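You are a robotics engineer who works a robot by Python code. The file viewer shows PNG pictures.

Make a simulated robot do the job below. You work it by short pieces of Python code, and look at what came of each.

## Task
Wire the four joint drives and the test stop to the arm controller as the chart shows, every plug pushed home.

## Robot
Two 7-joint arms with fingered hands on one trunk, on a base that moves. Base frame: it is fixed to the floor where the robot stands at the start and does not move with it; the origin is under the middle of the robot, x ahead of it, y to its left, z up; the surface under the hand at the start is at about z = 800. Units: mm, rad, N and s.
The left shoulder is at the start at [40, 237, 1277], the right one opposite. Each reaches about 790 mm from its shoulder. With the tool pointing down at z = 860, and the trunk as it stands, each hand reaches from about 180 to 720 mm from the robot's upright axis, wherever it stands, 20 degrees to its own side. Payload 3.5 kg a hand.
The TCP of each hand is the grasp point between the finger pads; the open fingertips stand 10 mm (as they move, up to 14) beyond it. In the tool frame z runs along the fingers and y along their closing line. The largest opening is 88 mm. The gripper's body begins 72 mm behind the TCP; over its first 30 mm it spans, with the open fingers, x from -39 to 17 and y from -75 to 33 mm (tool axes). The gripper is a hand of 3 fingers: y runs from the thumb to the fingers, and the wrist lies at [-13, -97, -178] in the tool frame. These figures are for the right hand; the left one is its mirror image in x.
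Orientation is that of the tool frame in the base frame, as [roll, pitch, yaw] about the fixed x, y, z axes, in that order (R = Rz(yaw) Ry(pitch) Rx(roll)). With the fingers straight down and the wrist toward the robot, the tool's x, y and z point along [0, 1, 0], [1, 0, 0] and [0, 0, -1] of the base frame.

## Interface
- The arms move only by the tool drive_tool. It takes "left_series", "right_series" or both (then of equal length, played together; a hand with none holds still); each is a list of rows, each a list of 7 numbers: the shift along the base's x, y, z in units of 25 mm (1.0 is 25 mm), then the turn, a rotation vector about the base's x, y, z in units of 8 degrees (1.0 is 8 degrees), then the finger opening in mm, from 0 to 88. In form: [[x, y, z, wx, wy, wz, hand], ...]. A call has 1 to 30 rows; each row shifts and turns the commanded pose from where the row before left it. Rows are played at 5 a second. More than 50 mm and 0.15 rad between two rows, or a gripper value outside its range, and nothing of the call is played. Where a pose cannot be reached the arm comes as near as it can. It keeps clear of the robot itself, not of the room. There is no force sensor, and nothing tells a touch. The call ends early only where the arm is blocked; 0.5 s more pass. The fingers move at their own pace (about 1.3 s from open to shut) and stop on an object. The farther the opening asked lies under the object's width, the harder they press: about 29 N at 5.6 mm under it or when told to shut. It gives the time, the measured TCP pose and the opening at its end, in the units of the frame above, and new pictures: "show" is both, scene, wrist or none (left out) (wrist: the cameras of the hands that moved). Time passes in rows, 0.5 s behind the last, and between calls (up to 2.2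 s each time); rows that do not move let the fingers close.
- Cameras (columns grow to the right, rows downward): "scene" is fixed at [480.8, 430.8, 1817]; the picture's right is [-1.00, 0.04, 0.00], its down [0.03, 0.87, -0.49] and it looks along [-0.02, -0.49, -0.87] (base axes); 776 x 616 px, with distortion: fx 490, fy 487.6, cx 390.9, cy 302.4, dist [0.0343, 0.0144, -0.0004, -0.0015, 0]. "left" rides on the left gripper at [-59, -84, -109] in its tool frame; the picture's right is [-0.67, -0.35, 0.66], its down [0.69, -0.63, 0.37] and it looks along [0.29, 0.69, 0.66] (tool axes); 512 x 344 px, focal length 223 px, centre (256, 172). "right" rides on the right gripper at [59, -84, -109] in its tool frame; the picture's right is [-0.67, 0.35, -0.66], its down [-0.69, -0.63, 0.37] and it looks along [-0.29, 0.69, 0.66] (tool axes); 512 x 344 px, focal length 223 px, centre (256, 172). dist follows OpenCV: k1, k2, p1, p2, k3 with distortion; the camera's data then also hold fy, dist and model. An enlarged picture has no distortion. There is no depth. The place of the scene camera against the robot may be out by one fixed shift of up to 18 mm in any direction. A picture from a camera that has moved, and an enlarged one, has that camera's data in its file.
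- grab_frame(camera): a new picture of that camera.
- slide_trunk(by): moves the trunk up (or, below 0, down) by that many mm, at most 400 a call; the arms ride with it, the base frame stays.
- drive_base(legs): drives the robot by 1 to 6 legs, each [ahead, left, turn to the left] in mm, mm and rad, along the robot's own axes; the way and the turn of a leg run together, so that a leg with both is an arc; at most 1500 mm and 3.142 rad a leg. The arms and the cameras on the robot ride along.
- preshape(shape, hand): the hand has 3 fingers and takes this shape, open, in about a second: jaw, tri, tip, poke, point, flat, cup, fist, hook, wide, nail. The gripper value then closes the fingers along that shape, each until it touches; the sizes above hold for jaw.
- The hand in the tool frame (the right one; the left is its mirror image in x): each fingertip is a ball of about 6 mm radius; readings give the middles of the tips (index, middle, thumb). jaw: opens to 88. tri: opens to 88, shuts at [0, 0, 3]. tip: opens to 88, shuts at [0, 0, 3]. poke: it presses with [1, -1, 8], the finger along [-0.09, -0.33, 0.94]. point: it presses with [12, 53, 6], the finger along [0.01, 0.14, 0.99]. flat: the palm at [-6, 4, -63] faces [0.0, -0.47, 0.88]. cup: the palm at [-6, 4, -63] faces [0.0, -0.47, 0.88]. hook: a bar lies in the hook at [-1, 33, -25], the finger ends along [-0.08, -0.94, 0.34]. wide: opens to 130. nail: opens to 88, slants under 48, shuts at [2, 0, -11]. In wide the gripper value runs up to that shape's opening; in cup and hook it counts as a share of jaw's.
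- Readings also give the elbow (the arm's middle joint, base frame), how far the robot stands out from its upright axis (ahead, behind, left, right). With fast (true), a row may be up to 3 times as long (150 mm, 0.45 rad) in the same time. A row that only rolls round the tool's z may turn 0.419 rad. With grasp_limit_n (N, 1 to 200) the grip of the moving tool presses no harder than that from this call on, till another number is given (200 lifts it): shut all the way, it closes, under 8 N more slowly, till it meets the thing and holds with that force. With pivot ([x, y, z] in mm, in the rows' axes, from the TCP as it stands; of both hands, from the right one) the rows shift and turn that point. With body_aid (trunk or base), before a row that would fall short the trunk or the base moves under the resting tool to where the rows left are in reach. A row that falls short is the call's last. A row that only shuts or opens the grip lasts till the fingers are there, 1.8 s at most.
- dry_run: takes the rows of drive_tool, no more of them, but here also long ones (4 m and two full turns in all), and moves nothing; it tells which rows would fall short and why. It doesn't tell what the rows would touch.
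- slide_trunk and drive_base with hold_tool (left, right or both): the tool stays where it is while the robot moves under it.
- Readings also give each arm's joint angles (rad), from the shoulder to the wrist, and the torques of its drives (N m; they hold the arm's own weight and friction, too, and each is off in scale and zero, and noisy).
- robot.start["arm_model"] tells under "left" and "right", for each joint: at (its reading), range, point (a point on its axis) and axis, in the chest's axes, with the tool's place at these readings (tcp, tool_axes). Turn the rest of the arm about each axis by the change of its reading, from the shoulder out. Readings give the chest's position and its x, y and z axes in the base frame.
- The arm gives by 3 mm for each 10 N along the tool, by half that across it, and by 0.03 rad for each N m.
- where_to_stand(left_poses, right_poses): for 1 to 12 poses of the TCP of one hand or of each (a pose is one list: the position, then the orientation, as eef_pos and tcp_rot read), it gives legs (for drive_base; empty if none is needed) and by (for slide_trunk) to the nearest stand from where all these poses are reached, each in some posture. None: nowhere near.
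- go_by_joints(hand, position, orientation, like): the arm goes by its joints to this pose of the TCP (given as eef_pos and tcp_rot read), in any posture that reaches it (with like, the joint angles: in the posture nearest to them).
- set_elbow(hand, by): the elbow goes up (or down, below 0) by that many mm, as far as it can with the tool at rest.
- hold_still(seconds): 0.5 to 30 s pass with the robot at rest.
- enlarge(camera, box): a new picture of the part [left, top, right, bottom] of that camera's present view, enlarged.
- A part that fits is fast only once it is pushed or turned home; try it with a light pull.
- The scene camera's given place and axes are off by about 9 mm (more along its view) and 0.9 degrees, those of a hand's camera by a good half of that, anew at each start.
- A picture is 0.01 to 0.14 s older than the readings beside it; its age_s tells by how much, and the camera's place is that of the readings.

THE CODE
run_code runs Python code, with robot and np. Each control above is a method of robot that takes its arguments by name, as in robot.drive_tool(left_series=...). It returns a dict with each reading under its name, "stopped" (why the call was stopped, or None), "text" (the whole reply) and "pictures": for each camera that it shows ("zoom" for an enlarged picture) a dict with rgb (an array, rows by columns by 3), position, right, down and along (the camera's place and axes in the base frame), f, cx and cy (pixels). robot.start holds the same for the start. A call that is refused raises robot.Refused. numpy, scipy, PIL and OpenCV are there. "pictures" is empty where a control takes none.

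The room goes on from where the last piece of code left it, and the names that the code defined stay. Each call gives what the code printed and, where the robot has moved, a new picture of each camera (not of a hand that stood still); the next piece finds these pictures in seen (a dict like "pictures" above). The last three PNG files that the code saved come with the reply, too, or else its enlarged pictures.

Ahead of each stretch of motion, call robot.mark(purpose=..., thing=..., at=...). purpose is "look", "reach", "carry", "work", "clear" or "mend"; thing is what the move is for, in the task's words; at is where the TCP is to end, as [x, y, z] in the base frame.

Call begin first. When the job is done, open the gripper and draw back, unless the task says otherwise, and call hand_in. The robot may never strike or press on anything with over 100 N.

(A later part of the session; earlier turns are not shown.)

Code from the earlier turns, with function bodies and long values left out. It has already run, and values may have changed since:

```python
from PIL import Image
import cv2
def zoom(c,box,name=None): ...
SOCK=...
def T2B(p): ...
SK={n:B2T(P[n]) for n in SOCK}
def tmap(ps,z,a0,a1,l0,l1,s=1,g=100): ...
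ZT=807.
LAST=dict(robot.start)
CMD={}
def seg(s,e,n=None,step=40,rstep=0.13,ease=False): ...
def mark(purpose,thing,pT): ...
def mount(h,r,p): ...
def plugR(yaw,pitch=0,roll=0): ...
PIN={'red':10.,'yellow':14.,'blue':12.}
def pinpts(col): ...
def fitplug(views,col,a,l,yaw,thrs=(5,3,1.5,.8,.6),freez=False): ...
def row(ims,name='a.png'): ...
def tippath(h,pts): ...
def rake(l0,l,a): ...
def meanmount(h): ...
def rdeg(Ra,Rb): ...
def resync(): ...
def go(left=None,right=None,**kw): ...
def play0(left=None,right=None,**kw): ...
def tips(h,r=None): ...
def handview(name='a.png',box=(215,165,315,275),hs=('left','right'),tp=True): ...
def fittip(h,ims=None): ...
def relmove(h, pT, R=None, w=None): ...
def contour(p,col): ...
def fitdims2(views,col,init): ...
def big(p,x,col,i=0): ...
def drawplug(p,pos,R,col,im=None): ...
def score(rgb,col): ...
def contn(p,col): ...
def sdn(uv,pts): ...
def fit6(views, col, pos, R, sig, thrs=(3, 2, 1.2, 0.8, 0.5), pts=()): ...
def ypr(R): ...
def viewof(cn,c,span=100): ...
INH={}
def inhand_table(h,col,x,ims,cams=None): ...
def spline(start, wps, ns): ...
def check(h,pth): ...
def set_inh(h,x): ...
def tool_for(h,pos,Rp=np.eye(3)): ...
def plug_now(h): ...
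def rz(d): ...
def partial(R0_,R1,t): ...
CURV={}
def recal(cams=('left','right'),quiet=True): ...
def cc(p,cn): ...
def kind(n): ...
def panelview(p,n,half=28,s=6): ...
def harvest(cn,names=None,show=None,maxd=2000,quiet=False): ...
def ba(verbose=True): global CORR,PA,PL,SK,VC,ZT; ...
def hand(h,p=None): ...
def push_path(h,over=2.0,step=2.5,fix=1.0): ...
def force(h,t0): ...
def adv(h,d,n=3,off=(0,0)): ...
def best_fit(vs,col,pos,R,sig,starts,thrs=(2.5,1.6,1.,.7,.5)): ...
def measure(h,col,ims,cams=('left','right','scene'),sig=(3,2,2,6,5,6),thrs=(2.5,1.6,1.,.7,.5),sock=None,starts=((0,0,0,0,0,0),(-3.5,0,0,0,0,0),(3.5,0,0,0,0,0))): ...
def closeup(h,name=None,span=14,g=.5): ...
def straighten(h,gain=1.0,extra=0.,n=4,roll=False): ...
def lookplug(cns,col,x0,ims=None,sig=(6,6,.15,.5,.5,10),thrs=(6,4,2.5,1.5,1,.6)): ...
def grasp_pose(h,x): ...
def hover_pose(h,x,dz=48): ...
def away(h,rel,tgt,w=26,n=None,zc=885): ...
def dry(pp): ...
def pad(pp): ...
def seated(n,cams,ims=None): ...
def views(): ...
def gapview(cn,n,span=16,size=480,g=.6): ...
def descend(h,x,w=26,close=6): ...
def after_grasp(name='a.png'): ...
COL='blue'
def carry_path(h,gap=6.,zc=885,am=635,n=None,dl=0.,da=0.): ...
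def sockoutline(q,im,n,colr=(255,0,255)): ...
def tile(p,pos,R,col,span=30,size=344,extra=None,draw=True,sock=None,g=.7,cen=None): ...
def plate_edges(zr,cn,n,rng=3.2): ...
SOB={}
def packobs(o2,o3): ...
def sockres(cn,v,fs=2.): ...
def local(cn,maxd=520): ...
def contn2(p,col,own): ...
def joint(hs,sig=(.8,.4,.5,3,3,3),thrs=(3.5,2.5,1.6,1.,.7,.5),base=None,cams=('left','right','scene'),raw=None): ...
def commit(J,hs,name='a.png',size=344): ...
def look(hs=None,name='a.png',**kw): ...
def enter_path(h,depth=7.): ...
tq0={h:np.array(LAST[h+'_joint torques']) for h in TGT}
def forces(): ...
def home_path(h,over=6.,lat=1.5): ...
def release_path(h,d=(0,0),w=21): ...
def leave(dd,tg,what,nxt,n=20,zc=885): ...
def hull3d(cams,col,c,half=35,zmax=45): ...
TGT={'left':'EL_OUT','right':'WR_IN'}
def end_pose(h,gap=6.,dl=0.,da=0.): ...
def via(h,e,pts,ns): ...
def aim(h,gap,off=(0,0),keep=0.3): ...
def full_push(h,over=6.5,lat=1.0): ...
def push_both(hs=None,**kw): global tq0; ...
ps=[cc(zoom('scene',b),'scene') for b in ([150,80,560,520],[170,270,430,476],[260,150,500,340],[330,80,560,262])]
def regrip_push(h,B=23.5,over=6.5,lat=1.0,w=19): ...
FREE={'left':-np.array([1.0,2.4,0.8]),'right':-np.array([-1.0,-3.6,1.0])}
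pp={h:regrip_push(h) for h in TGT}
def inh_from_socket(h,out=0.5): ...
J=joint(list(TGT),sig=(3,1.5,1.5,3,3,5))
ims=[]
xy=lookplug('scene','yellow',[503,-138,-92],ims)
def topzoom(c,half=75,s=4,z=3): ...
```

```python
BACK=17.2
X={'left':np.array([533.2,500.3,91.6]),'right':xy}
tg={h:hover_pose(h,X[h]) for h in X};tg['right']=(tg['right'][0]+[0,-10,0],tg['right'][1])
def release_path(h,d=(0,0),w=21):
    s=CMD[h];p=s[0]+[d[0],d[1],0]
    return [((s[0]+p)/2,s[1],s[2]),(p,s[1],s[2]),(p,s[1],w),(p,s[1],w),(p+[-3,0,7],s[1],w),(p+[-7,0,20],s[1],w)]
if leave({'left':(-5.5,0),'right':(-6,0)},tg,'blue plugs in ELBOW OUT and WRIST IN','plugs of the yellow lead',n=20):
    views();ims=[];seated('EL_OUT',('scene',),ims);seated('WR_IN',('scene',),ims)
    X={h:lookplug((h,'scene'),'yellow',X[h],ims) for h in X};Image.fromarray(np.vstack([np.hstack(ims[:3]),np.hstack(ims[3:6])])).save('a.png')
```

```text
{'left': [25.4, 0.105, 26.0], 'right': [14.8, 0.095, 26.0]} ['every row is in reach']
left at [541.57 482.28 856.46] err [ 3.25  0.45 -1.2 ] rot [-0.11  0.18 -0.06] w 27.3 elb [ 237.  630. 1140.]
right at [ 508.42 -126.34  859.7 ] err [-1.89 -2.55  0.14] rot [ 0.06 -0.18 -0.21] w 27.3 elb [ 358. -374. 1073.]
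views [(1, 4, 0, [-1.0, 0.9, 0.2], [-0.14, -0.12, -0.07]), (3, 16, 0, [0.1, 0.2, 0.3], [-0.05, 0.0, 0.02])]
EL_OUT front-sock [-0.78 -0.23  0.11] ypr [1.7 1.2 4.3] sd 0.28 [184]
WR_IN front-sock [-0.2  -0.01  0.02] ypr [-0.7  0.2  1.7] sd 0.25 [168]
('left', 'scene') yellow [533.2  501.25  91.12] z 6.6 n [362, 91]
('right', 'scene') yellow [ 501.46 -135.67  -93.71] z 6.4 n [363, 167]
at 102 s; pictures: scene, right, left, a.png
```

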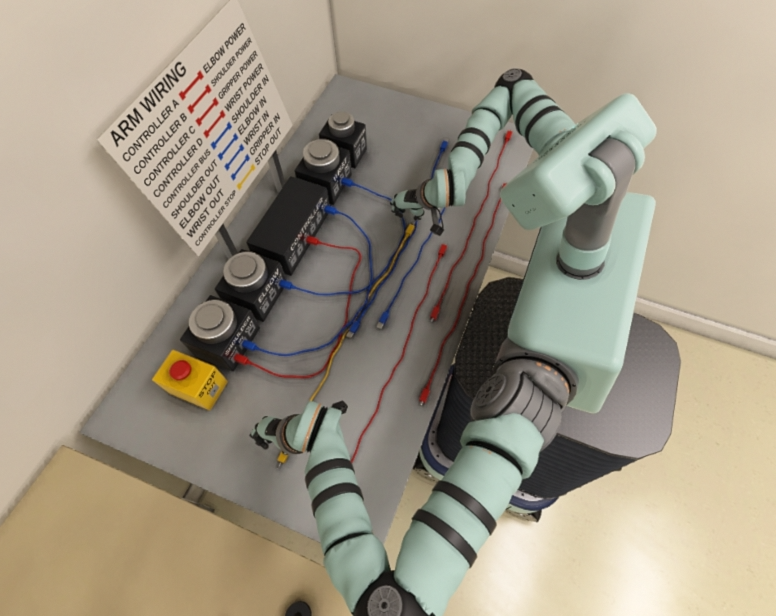

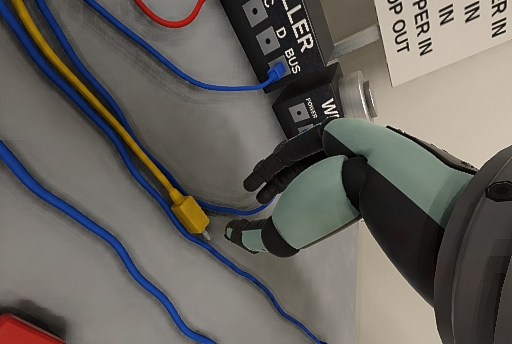

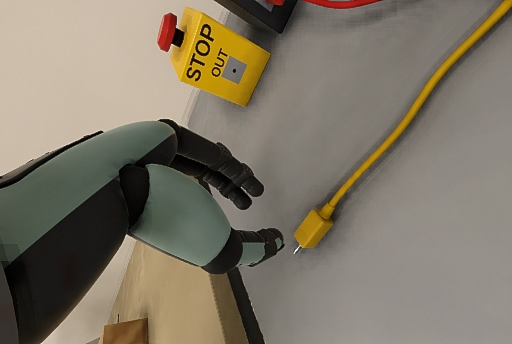

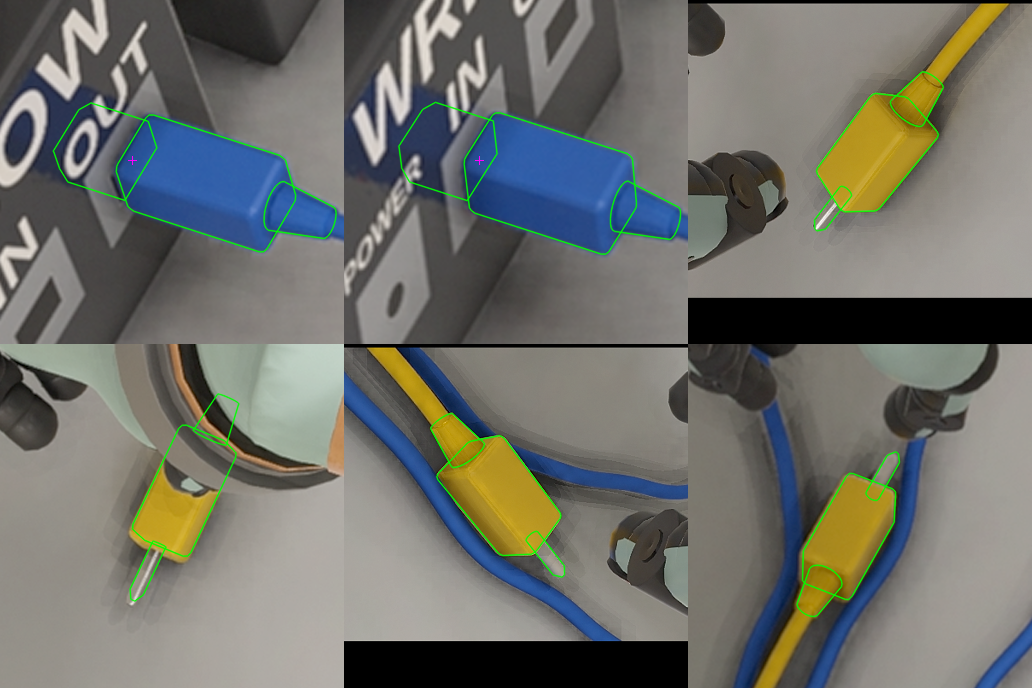

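```python
COL='yellow';TGT={'left':'S_OUT','right':'C_STOP'}
X={h:lookplug(h,'yellow',X[h]) for h in X}
def descend(h,x,w=26,close=0,dz=0.):
    p,R=grasp_pose(h,x);e=relmove(h,p+[0,0,dz],R,w);s=CMD[h]
    return spline(s,[(e[0]+[0,0,14],e[1],w),e],[3,3])+[e,(e[0],e[1],close),(e[0],e[1],close)]
def descend_slide(h,x,fwd=18,w=20,side=0.,dz=0.):
    p,R=grasp_pose(h,x);e=relmove(h,p+[0,0,dz],R,w);d=plugR(x[2])[:,0];o=R[:,1]*side
    return spline(CMD[h],[(e[0]+o+d*fwd+[0,0,18],e[1],w),(e[0]+o+d*(fwd-1)+[0,0,1],e[1],w),(e[0]+o,e[1],w)],[3,3,4])+[(e[0]+o/2,e[1],w),(e[0]+o/2,e[1],0),(e[0]+o/2,e[1],0)]
def align(a,b):
    n=max(len(a),len(b));f=lambda p:p[:-2]+[p[-3]]*(n-len(p))+p[-2:];return f(a),f(b)
pl,pr_=align(descend('left',X['left'],dz=-.7),descend_slide('right',X['right'],fwd=21,w=20,side=-.5))
r=go(pl,pr_);after_grasp()
```

```text
left yellow [533.11 501.16  91.13] z 6.7 n [361]
right yellow [ 501.27 -135.42  -93.2 ] z 6.7 n [355]
left at [531.98 483.11 812.32] err [1.58 1.23 0.3 ] rot [-0.14  0.15  0.15] w 6.2 elb [ 240.  633. 1110.]
right at [ 502.55 -117.42  813.19] err [-1.31 -2.08  0.99] rot [-0.06 -0.01 -0.12] w 3.4 elb [ 355. -367. 1037.]
views [(1, 4, 0, [-0.5, -0.1, -0.2], [0.03, -0.07, -0.03]), (2, 10, 0, [-0.2, 0.2, -0.1], [-0.02, -0.06, 0.07])]
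left tcp-target [-1.24 -0.8   0.83] [[-5.0, 8.6, 2.8], [12.4, 6.0, 3.4], [0.3, -11.2, 1.0]] tip heights [ 7.3 11.2 10.4]
('left', 'scene') yellow [530.48 503.07  93.79] z 6.1 n [198, 106]
  in tool [17.9 -3.1  9.5] yaw change 2.7
right tcp-target [-0.05  0.85  0.68] [[5.9, 10.1, 3.9], [-9.4, 10.1, 4.2], [-0.1, -10.6, 2.9]] tip heights [5.8 9.5 8.4]
('right', 'scene') yellow [ 503.19 -132.74  -88.19] z 6.7 n [170, 102]
  in tool [-13.7   0.5   8.3] yaw change 5.0
at 107 s; pictures: scene, right, left, a.png
```

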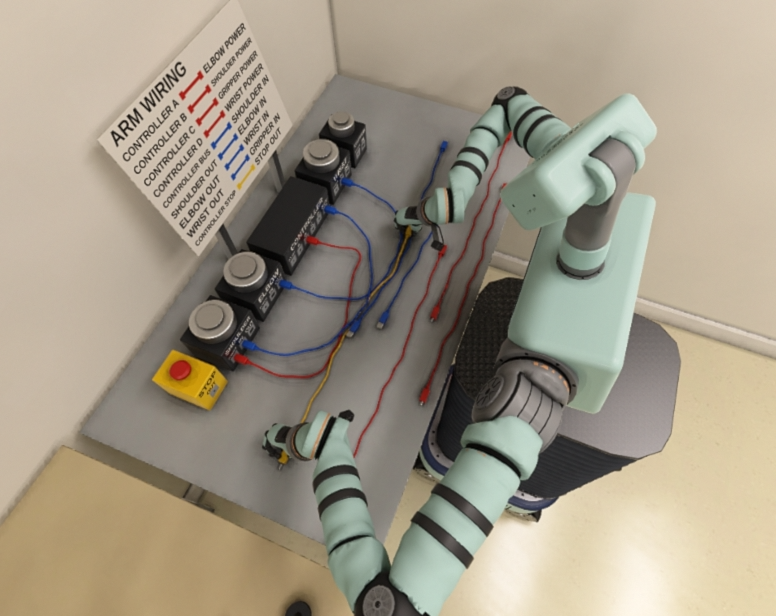

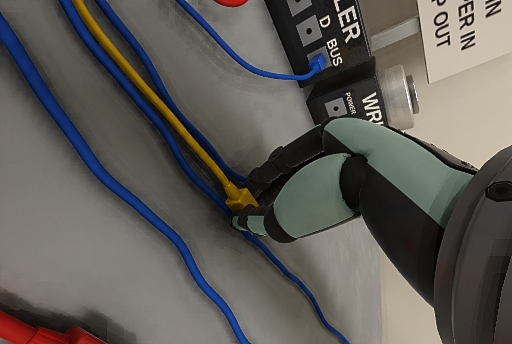

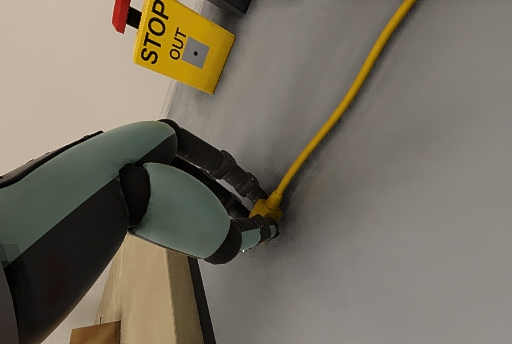

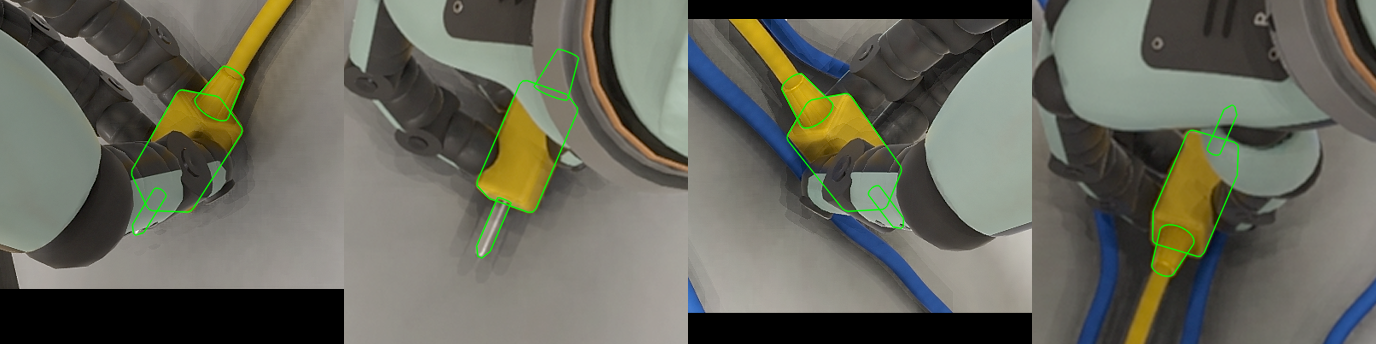

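```python
el,er=end_pose('left',7),end_pose('right',7);sl,sr=CMD['left'][0],CMD['right'][0]
pp={'left':via('left',el,[(sl+[2,-3,25],.02),([590,462,870],.5),(el[0]+[-24,0,12],.98)],[3,8,8,4]),
    'right':via('right',er,[(sr+[0,4,35],.02),([570,-10,900],.5),(er[0]+[-24,-2,24],.98)],[3,8,8,4])}
if dry(pp):
    mark('carry','yellow lead to STOP OUT and CONTROLLER STOP',pp['left'][-1][0]);r=go(pp['left'],pp['right']);J=look(sig=(2,1,1,4,4,6));print(LAST['left_fingertips'],LAST['right_fingertips'])
```

```text
{'left': [10.2, 0.126, 23.0], 'right': [20.3, 0.118, 23.0]} ['every row is in reach']
left at [677.96 431.65 842.06] err [1.25 2.37 2.42] rot [0.1  0.05 0.56] w 5.2 elb [ 368.  559. 1054.]
right at [682.24  83.09 836.4 ] err [-1.41 -4.35 -3.42] rot [ 0.07  0.09 -0.12] w 2.4 elb [ 451. -225. 1026.]
views [(2, 13, 0, [0.4, 0.5, 0.5], [-0.03, 0.03, -0.03]), (3, 18, 0, [1.8, 0.4, -0.1], [-0.17, 0.14, 0.02])]
left S_OUT front [-20.9   3.1  -1.3] tip [-6.9  3.6 -1.4] ypr [ 2.1  0.1 -0.7] sd [0.12 0.27 0.19] [273, 155, 69] in tool [16.8 -5.2 10.7] view [0.3 1.  1.2] [ 0.07  0.03 -0.03]
right C_STOP front [-20.9  -7.1  -2.3] tip [ -7.5 -11.3  -2.2] ypr [-17.4  -0.2   1.8] sd [0.14 0.21 0.23] [325, 87, 48] in tool [-11.3  -4.4   7.4] view [1.7 0.6 0.2] [-0.13  0.17 -0.03]
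[[-5.2, 8.8, 2.7], [10.3, 6.6, 3.2], [-2.3, -12.7, 2.1]] [[4.5, 6.3, 3.7], [-11.6, 12.2, 5.1], [-9.6, -7.3, 0.7]]
at 113 s; pictures: scene, right, left, a.png
```

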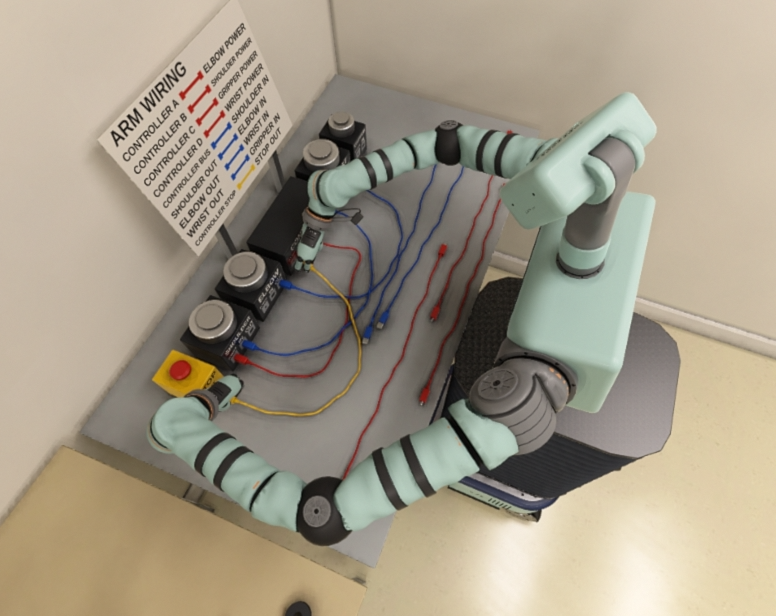

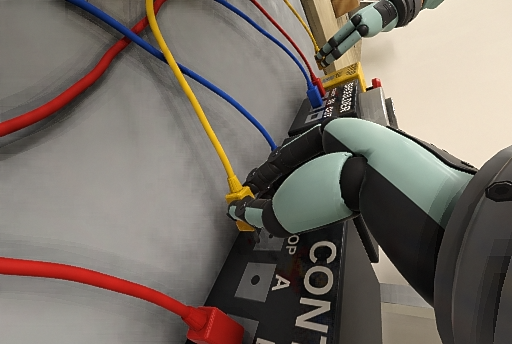

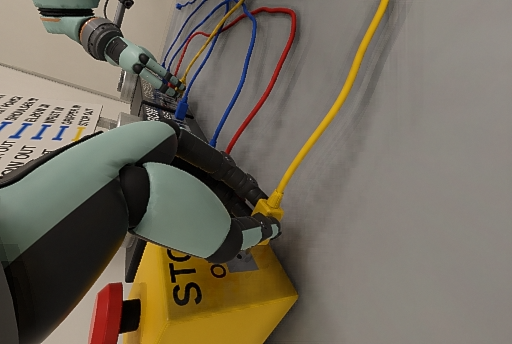

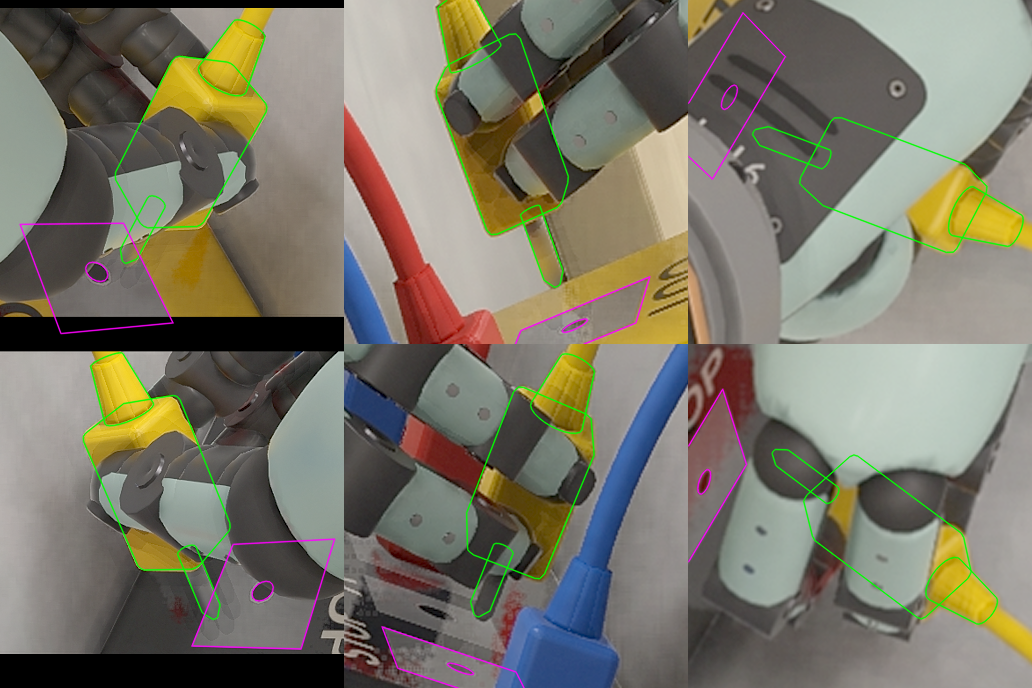

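```python
mark('work','yellow plugs into STOP OUT and CONTROLLER STOP',SK['S_OUT']-[16,0,0])
pp={h:seg(CMD[h],aim(h,2.8),n=4) for h in TGT}
r=go(pp['left'],pp['right']);J=look(sig=(2,1,1,4,4,6));print(LAST['left_fingertips'],LAST['right_fingertips'])
```

```text
left at [683.01 429.17 841.52] err [2.31 2.3  0.56] rot [0.02 0.01 0.3 ] w 5.1 elb [ 373.  551. 1049.]
right at [683.53  89.51 841.08] err [-3.46 -1.02 -1.05] rot [-0.07  0.27  0.31] w 3.2 elb [ 455. -200. 1027.]
views [(1, 8, 1, [-0.7, 0.8, -1.1], [0.05, -0.04, 0.1]), (2, 6, 0, [1.5, 1.6, -0.4], [-0.15, 0.09, -0.03])]
left S_OUT front [-16.7  -1.8   0.8] tip [-2.7 -3.1  0.9] ypr [-5.4 -0.4  1.6] sd [0.28 0.58 0.64] [253, 31, 64] in tool [18.1 -2.9 10.1] view [-1.   0.9  0.1] [-0.09  0.   -0.04]
right C_STOP front [-17.9  -1.1   2.4] tip [-4.3 -3.1  4.7] ypr [-8.2 -9.3 -3. ] sd [0.2  0.3  0.29] [287, 109, 29] in tool [-10.7  -7.7   5.8] view [ 1.4  1.5 -0.2] [-0.18  0.07 -0.08]
[[-3.5, 7.5, 2.5], [10.3, 6.6, 3.2], [-0.8, -12.2, 1.6]] [[2.9, 5.9, 2.0], [-9.2, 12.5, 4.4], [-6.5, -5.9, 1.4]]
at 115 s; pictures: scene, right, left, a.png
```

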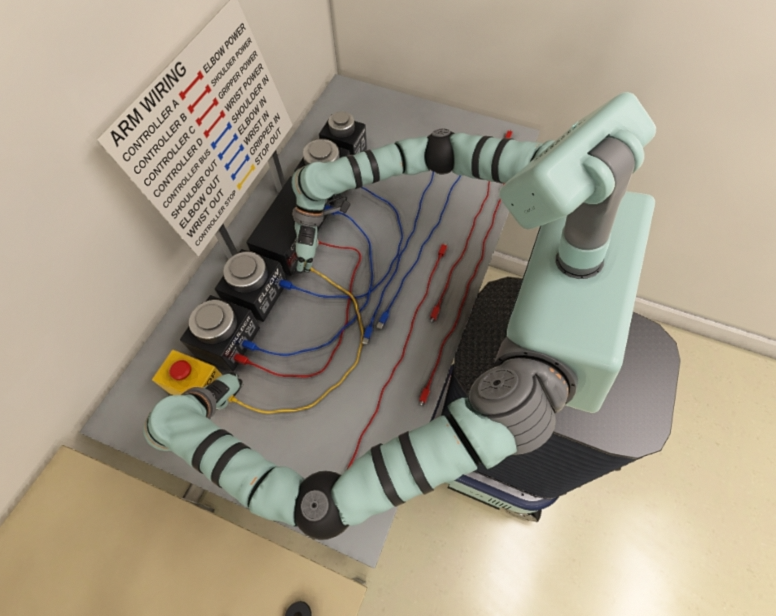

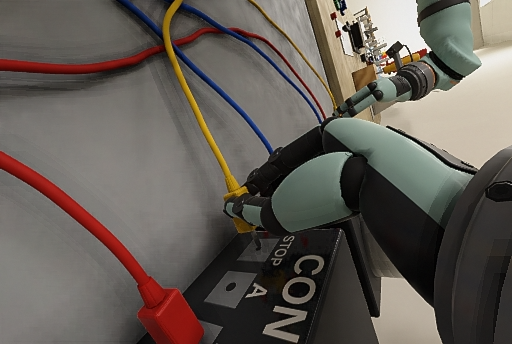

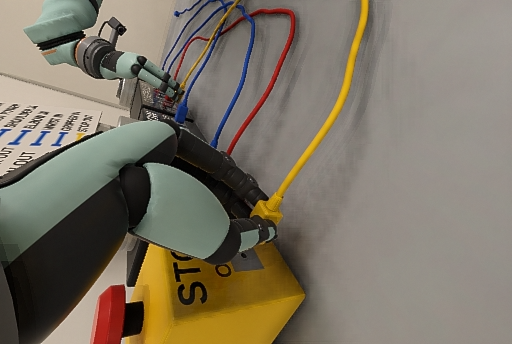

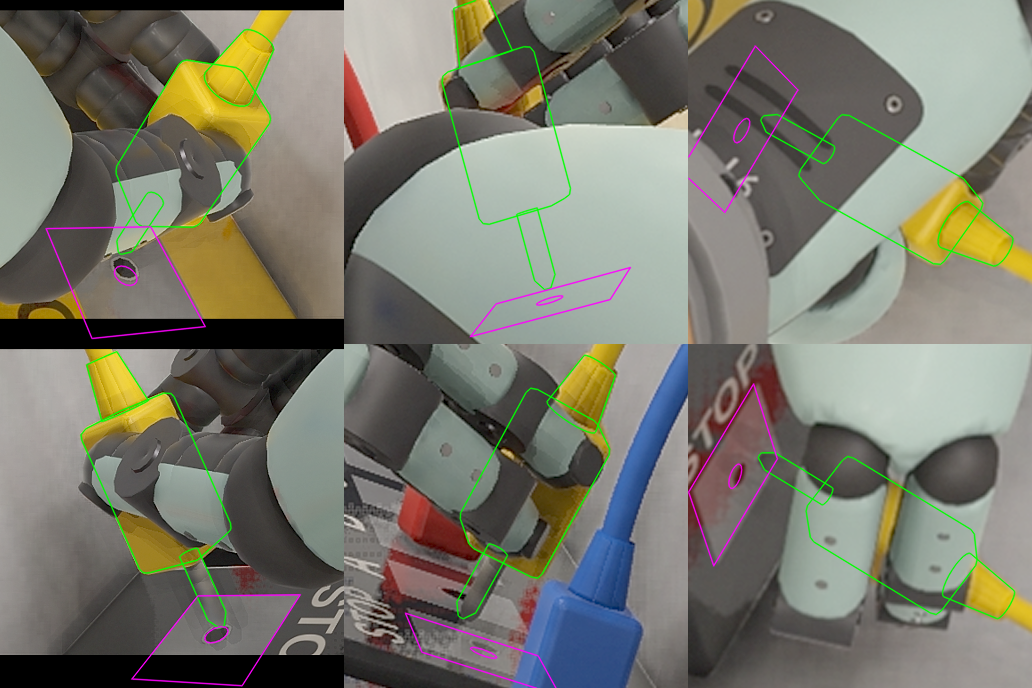

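```python
def bigown(h,draw=False,span=26,size=700):
    pos,R=plug_now(h);v=cc(J['raw'][h,h][0],h);return tile(v,pos,R,COL,span=span,size=size,draw=draw,g=.55)
row([bigown('left'),bigown('right')])
z=J['raw']['left','left'];im=np.asarray(z[0]['rgb']).astype(np.uint8).copy()
for q in z[1]: im[int(round(q[1])),int(round(q[0]))]=(0,0,255)
Image.fromarray(cv2.resize(im,None,fx=2,fy=2,interpolation=cv2.INTER_NEAREST)).save('b.png')
```

```text
at 115 s; pictures: a.png, b.png
```

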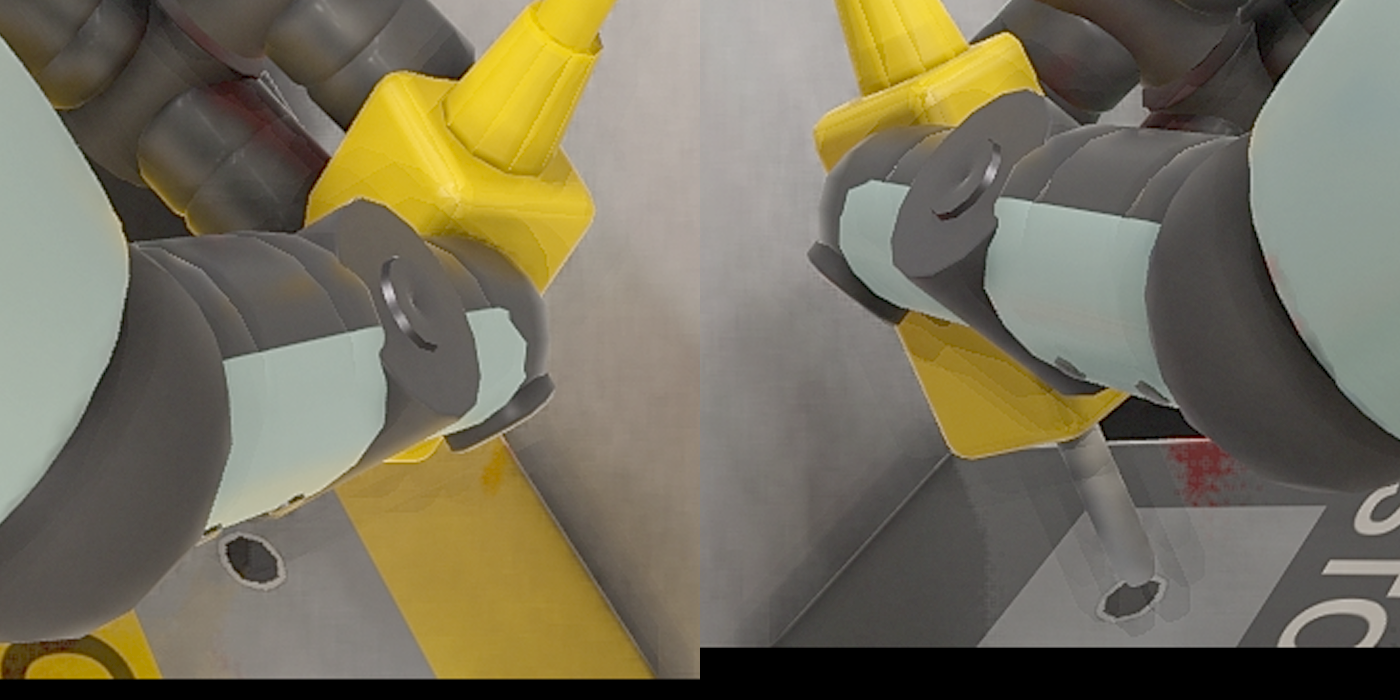

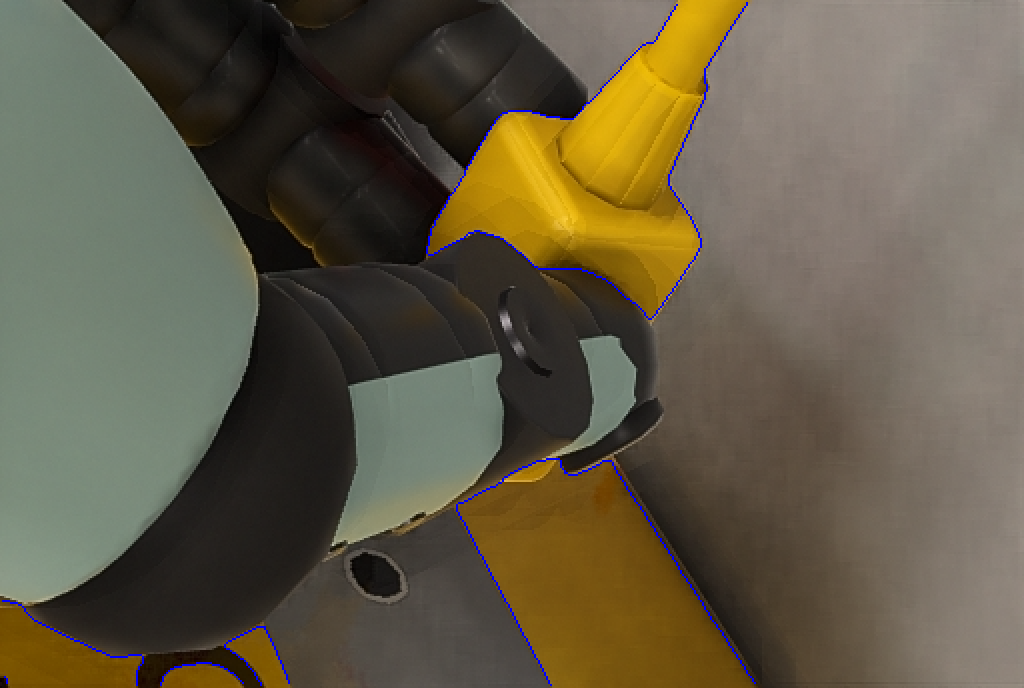

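```python
def addpts(J,key,pts,nrm):
    z,c,n=J['raw'][key];pts=np.array(pts,float);P_=np.vstack([np.linspace(pts[i],pts[i+1],max(2,int(np.linalg.norm(pts[i+1]-pts[i]))),endpoint=False) for i in range(len(pts)-1)])
    N_=np.vstack([np.tile(nrm[i],(max(2,int(np.linalg.norm(pts[i+1]-pts[i]))),1)) for i in range(len(pts)-1)]).astype(float);N_/=np.linalg.norm(N_,axis=1)[:,None]
    J['raw'][key]=(z,np.vstack([c,P_]),np.vstack([n,N_]))
z,c,n=J['raw']['left','left'];k=c[:,1]<165;J['raw']['left','left']=(z,c[k],n[k])
addpts(J,('left','left'),[(252.3,240.2),(266,240.6),(270.5,238.8),(275,232.5)],[(0,1),(.45,.9),(.85,.55)])
o=SOB['left'];print(o['names'],len(o['sg']),sockres('left',J['V']['left']).round(1),sockres('left',VC[CURV['left'][0]]).round(1))
print([(SOCK[int(np.argmin([np.linalg.norm(T2B(SK[n])-x) for n in SOCK]))]) for x in o['X']])
local('left');print(sockres('left',VC[CURV['left'][0]]).round(1),VC[CURV['left'][0]])
base={'left':(np.array([17.3,-4.5,10.3]),INH['left'][1]),'right':INH['right']}
J2=joint(list(TGT),sig=(1.5,1,1,4,4,6),base=base,raw={k:v for k,v in J['raw'].items()});commit(J2,list(TGT),size=480)
```

```text
['S_OUT'] 9 [ 0.  -0.3 -0.4  0.8 -0.6  2.1  2.8 -1.6  3.8 -0.8] [ 0.  -0.3 -0.4  0.8 -0.6  2.1  2.8 -1.6  3.8 -0.8]
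['S_OUT', 'S_OUT', 'S_OUT', 'S_OUT', 'EL_IN', 'EL_OUT', 'EL_OUT', 'C_STOP', 'C_STOP']
[ 0.2  0.2  0.1  0.4  0.1 -0.3 -0.3 -0.1  3.3  0.1] [-0.59  1.79 -0.82 -0.   -0.    0.  ]
left S_OUT front [-15.7  -1.1   0.4] tip [-1.8 -2.4  0.6] ypr [-5.1 -0.7  1.3] sd [0.28 0.42 0.5 ] [276, 31, 63] in tool [18.2 -2.7 10.4] view [-0.6  1.9 -0.3] [-0.13 -0.05  0.05]
right C_STOP front [-17.3  -0.7   2. ] tip [-3.6 -2.6  4.3] ypr [-8.2 -9.2 -1.7] sd [0.18 0.27 0.26] [286, 112, 29] in tool [-10.9  -7.7   5.9] view [1.6 1.8 0.4] [-0.2   0.04 -0.02]
at 115 s; pictures: a.png
```

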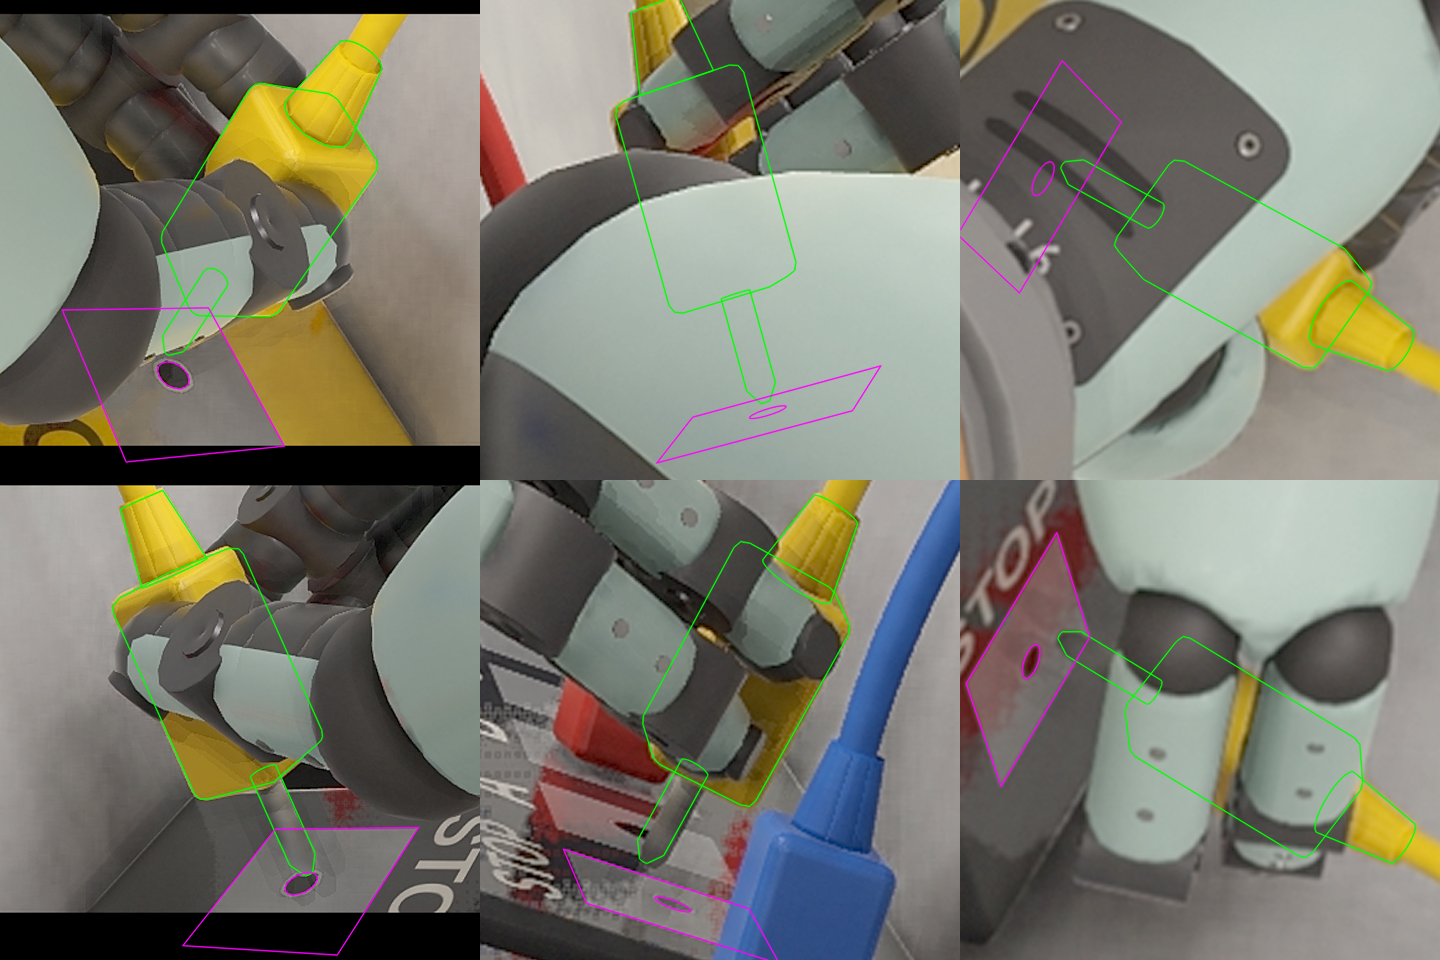

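```python
def aim2(h,gap,yaw=0.,pitch=0.):
    pos,R=plug_now(h);y,p,ro=ypr(R);Rp=plugR(yaw,pitch,ro if COL!='blue' else 0)
    return relmove(h,*tool_for(h,SK[TGT[h]]-[gap,0,0]-Rp[:,0]*PIN[COL],Rp))
pp={'left':seg(CMD['left'],aim2('left',1.8,-1.5,0),n=3),'right':seg(CMD['right'],aim2('right',2.2,-4,-4.5),n=3)}
r=go(pp['left'],pp['right'],grasp_limit_n=18)
_score=score
def score(rgb,col):
    s=_score(rgb,col)
    return s
J=look(sig=(1.5,1,1,4,4,5));print(LAST['left_fingertips'],LAST['right_fingertips']);row([bigown('left',True,size=600),bigown('right',True,size=600)],'b.png')
```

```text
left at [681.7  429.6  841.81] err [1.02 2.54 0.98] rot [0.1  0.13 0.33] w 6.3 elb [ 372.  555. 1053.]
right at [686.55  88.92 839.38] err [-1.69 -2.19 -0.77] rot [ 0.02  0.04 -0.01] w 3.6 elb [ 464. -173. 1027.]
views [(3, 15, 0, [-0.5, 0.2, 0.6], [-0.08, -0.01, -0.02]), (2, 8, 0, [0.8, 1.7, -0.6], [-0.16, 0.06, -0.03])]
left S_OUT front [-16.9  -3.1  -0.1] tip [-3.2 -5.9 -0.6] ypr [-11.9   2.1   3.6] sd [0.28 0.62 0.77] [238, 0, 51] in tool [18.1 -0.8 10.6] view [-0.5  0.2  0.7] [-0.07 -0.01 -0.01]
right C_STOP front [-12.7  10.7  -0.7] tip [-0.2 16.9 -0.4] ypr [26.5 -1.5 -2.7] sd [0.16 0.25 0.29] [223, 47, 19] in tool [-17.3   1.2   7.7] view [ 0.7  2.  -0.1] [-0.12  0.04 -0.04]
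[[-5.6, 6.0, 2.2], [10.8, 7.7, 4.1], [2.6, -13.0, 2.3]] [[5.4, 6.6, 2.9], [-8.1, 9.5, 3.5], [-2.0, -7.9, 2.2]]
at 117 s; pictures: scene, right, left, a.png, b.png
```

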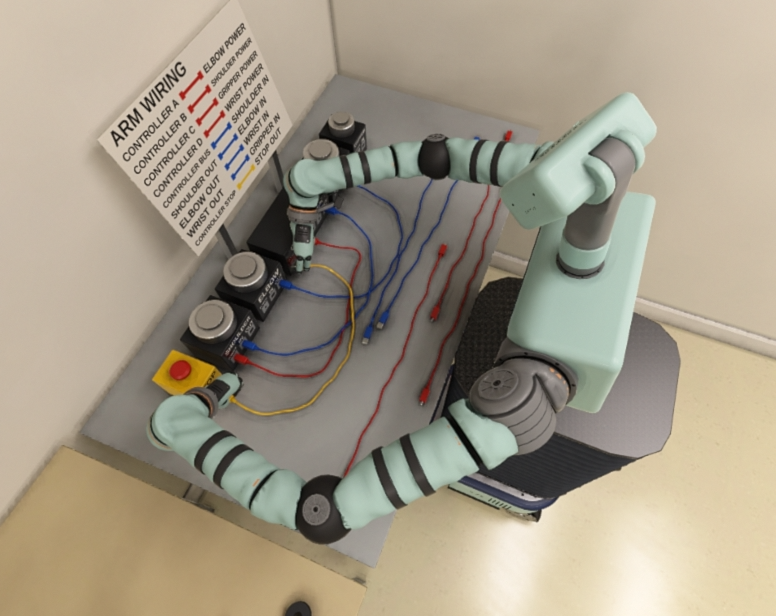

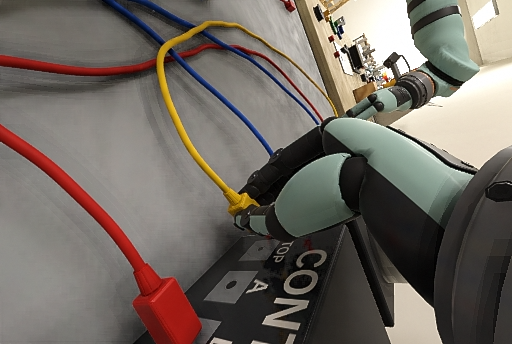

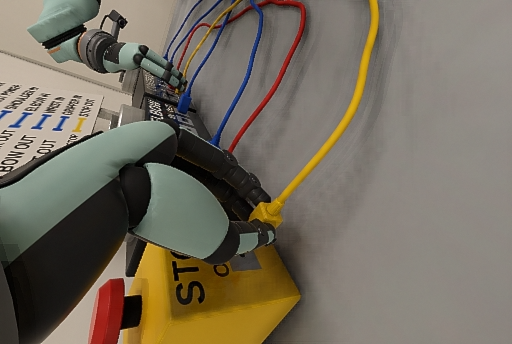

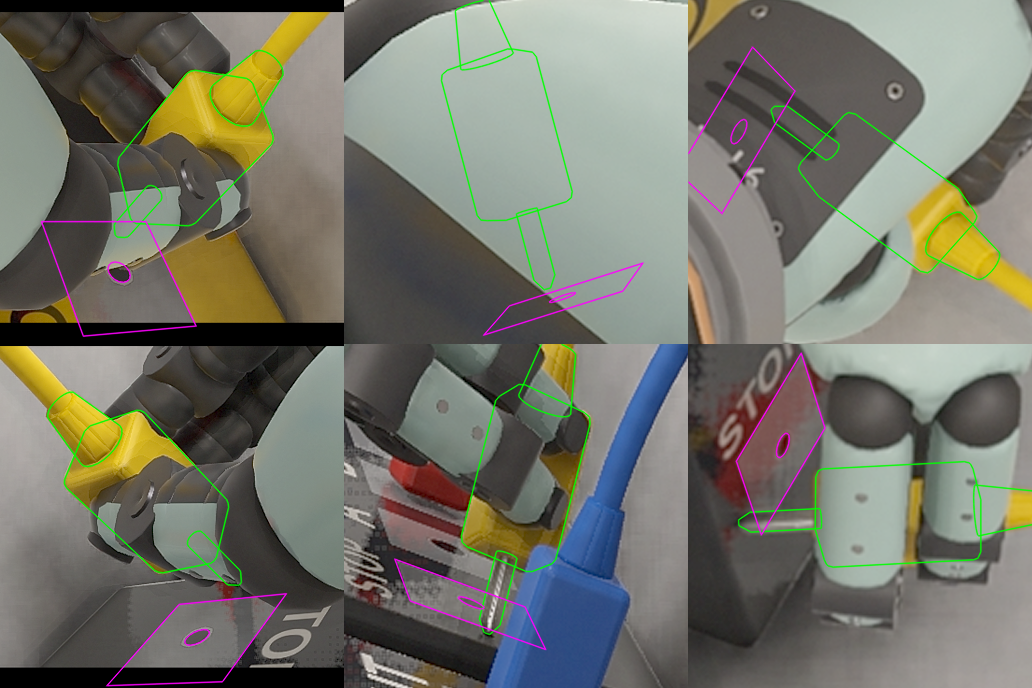

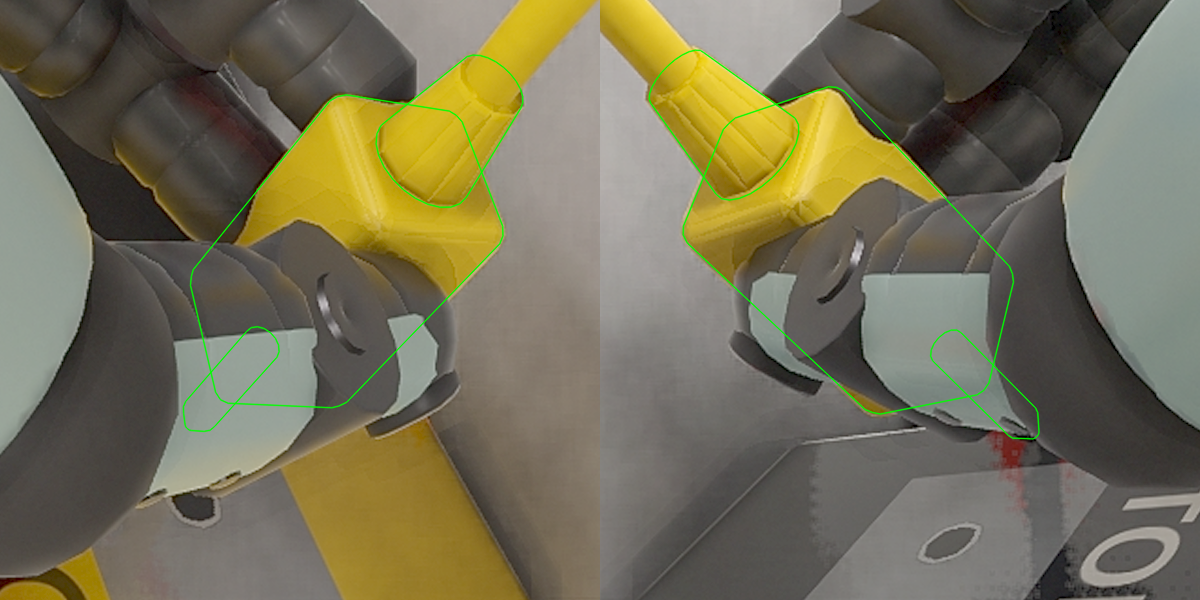

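```python
pp={}
for h in TGT:
    e=aim2(h,4.0);e=(e[0],e[1],6.);s=(CMD[h][0],CMD[h][1],6.);m=seg(s,e,n=2)[0];m=(m[0]-[2.5,0,0],m[1],6.)
    pp[h]=spline(s,[m,e],[3,3])+[e]*2
r=go(pp['left'],pp['right'],grasp_limit_n=22)
J=look(sig=(2,1.5,1.5,5,5,8));print(LAST['left_fingertips'],LAST['right_fingertips'])
```

```text
left at [681.37 427.66 840.94] err [1.83 1.7  0.76] rot [-0.16 -0.22  0.02] w 7.2 elb [ 348.  575. 1055.]
right at [680.46  86.57 841.3 ] err [-0.75 -2.1  -0.07] rot [-0.02 -0.05  0.12] w 7.3 elb [ 453. -226. 1034.]
views [(5, 21, 0, [-0.5, 0.7, 0.2], [-0.13, -0.02, -0.02]), (3, 17, 0, [0.0, 1.4, -0.2], [-0.14, 0.03, 0.07])]
left S_OUT front [-16.4   0.1   0.2] tip [-2.4  0.4  0.9] ypr [ 1.4 -2.7  4.8] sd [0.12 0.27 0.19] [247, 115, 38] in tool [18.3 -1.1 10.4] view [-0.7  1.1  0.5] [-0.05  0.01 -0.03]
right C_STOP front [-17.8  -1.6   1.7] tip [-3.9 -2.6  2.8] ypr [-4.3 -4.5 -1.5] sd [0.13 0.37 0.31] [241, 96, 54] in tool [-17.8   0.4   6. ] view [-0.   1.9  0.2] [-0.06  0.07  0.02]
[[-4.5, 7.4, 2.8], [9.4, 7.6, 4.3], [4.0, -12.5, 2.8]] [[5.2, 8.1, 3.1], [-8.7, 11.4, 3.5], [-1.2, -9.3, 1.3]]
at 120 s; pictures: scene, right, left, a.png
```

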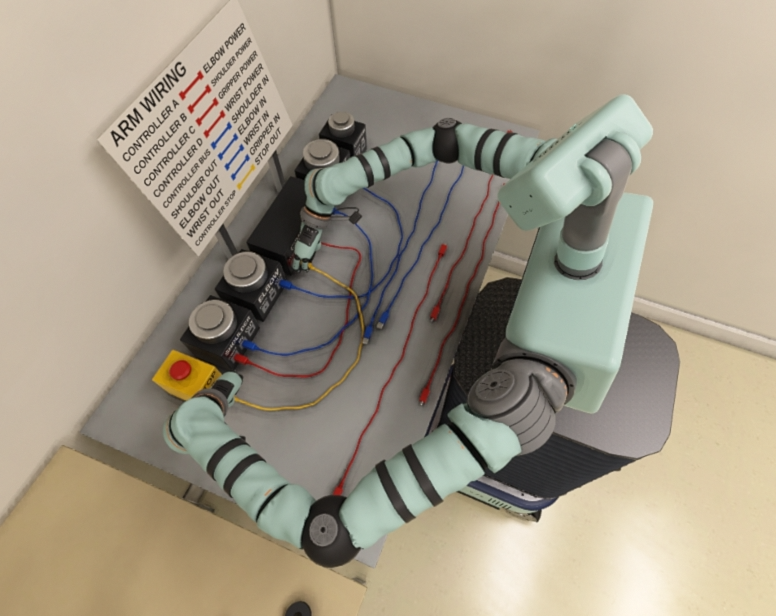

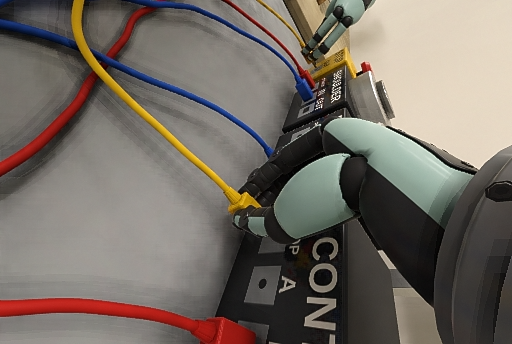

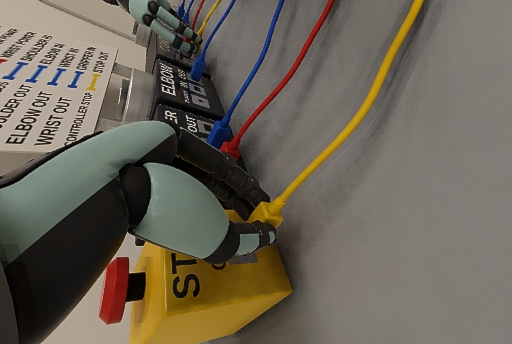

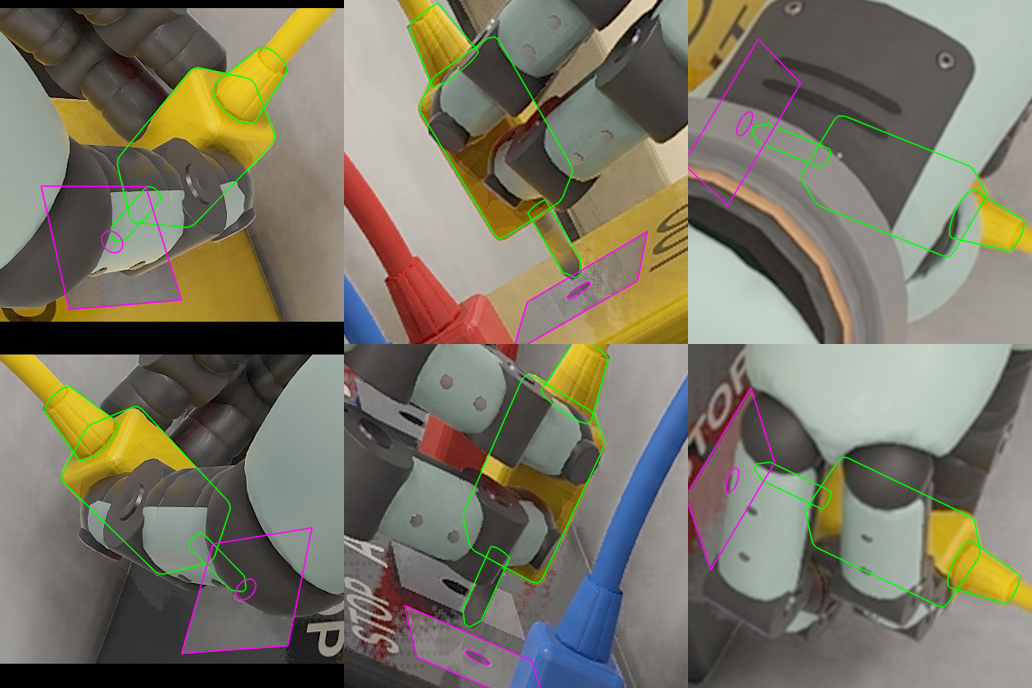

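```python
def enter2(h,depth=7.,yaw=0.,pitch=None):
    pos,R=plug_now(h);y,p,ro=ypr(R);gap=SK[TGT[h]][0]-(pos+R[:,0]*PIN[COL])[0];g=min(gap,1.8)
    e=aim2(h,g,np.clip(y,-1.5,1.5),np.clip(p,-2,1));f=(e[0]+[g+depth,0,0],e[1],e[2])
    return [e,e]+seg(e,f,step=2.3)
tq0.update({h:np.array(LAST[h+'_joint torques']) for h in TGT})
pp={'left':enter2('left',8),'right':seg(CMD['right'],aim2('right',1.8,-1,-2),n=3)}
r=go(pp['left'],pp['right']);J=look(sig=(2,1,1,4,4,5));forces()
```

```text
left at [688.93 426.91 841.15] err [-1.11  1.39  1.39] rot [ 0.19 -0.18  0.  ] w 7.1 elb [ 358.  568. 1053.]
right at [683.52  86.14 839.44] err [ 0.16 -3.31 -0.56] rot [ 0.02 -0.1  -0.21] w 6.3 elb [ 459. -211. 1030.]
views [(4, 22, 0, [-1.2, 1.5, -0.1], [-0.12, -0.09, -0.05]), (2, 14, 0, [0.6, 0.4, 0.4], [-0.18, -0.01, 0.01])]
left S_OUT front [-8.6 -0.4  0.2] tip [ 5.4 -0.1  0.3] ypr [ 1.1 -0.5  5.2] sd [0.17 0.28 0.23] [251, 105, 46] in tool [17.6 -1.  10.8] view [-1.3  1.9  0.3] [-0.03 -0.07 -0.07]
right C_STOP front [-14.9   0.2  -1.1] tip [-1.   0.3 -0.6] ypr [ 0.5 -1.8 -1.3] sd [0.14 0.4  0.35] [242, 84, 52] in tool [-17.8   0.4   6.2] view [0.4 1.  0.9] [-0.07  0.04 -0.05]
left F [ 2.9 -0.2 -0.5] [[-4.5, 7.4, 2.8], [8.6, 8.9, 4.2], [4.0, -12.5, 2.8]]
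right F [-0.2 -0.1  0.2] [[5.2, 8.1, 3.1], [-9.0, 11.1, 4.0], [-1.2, -9.3, 1.3]]
at 122 s; pictures: scene, right, left, a.png
```

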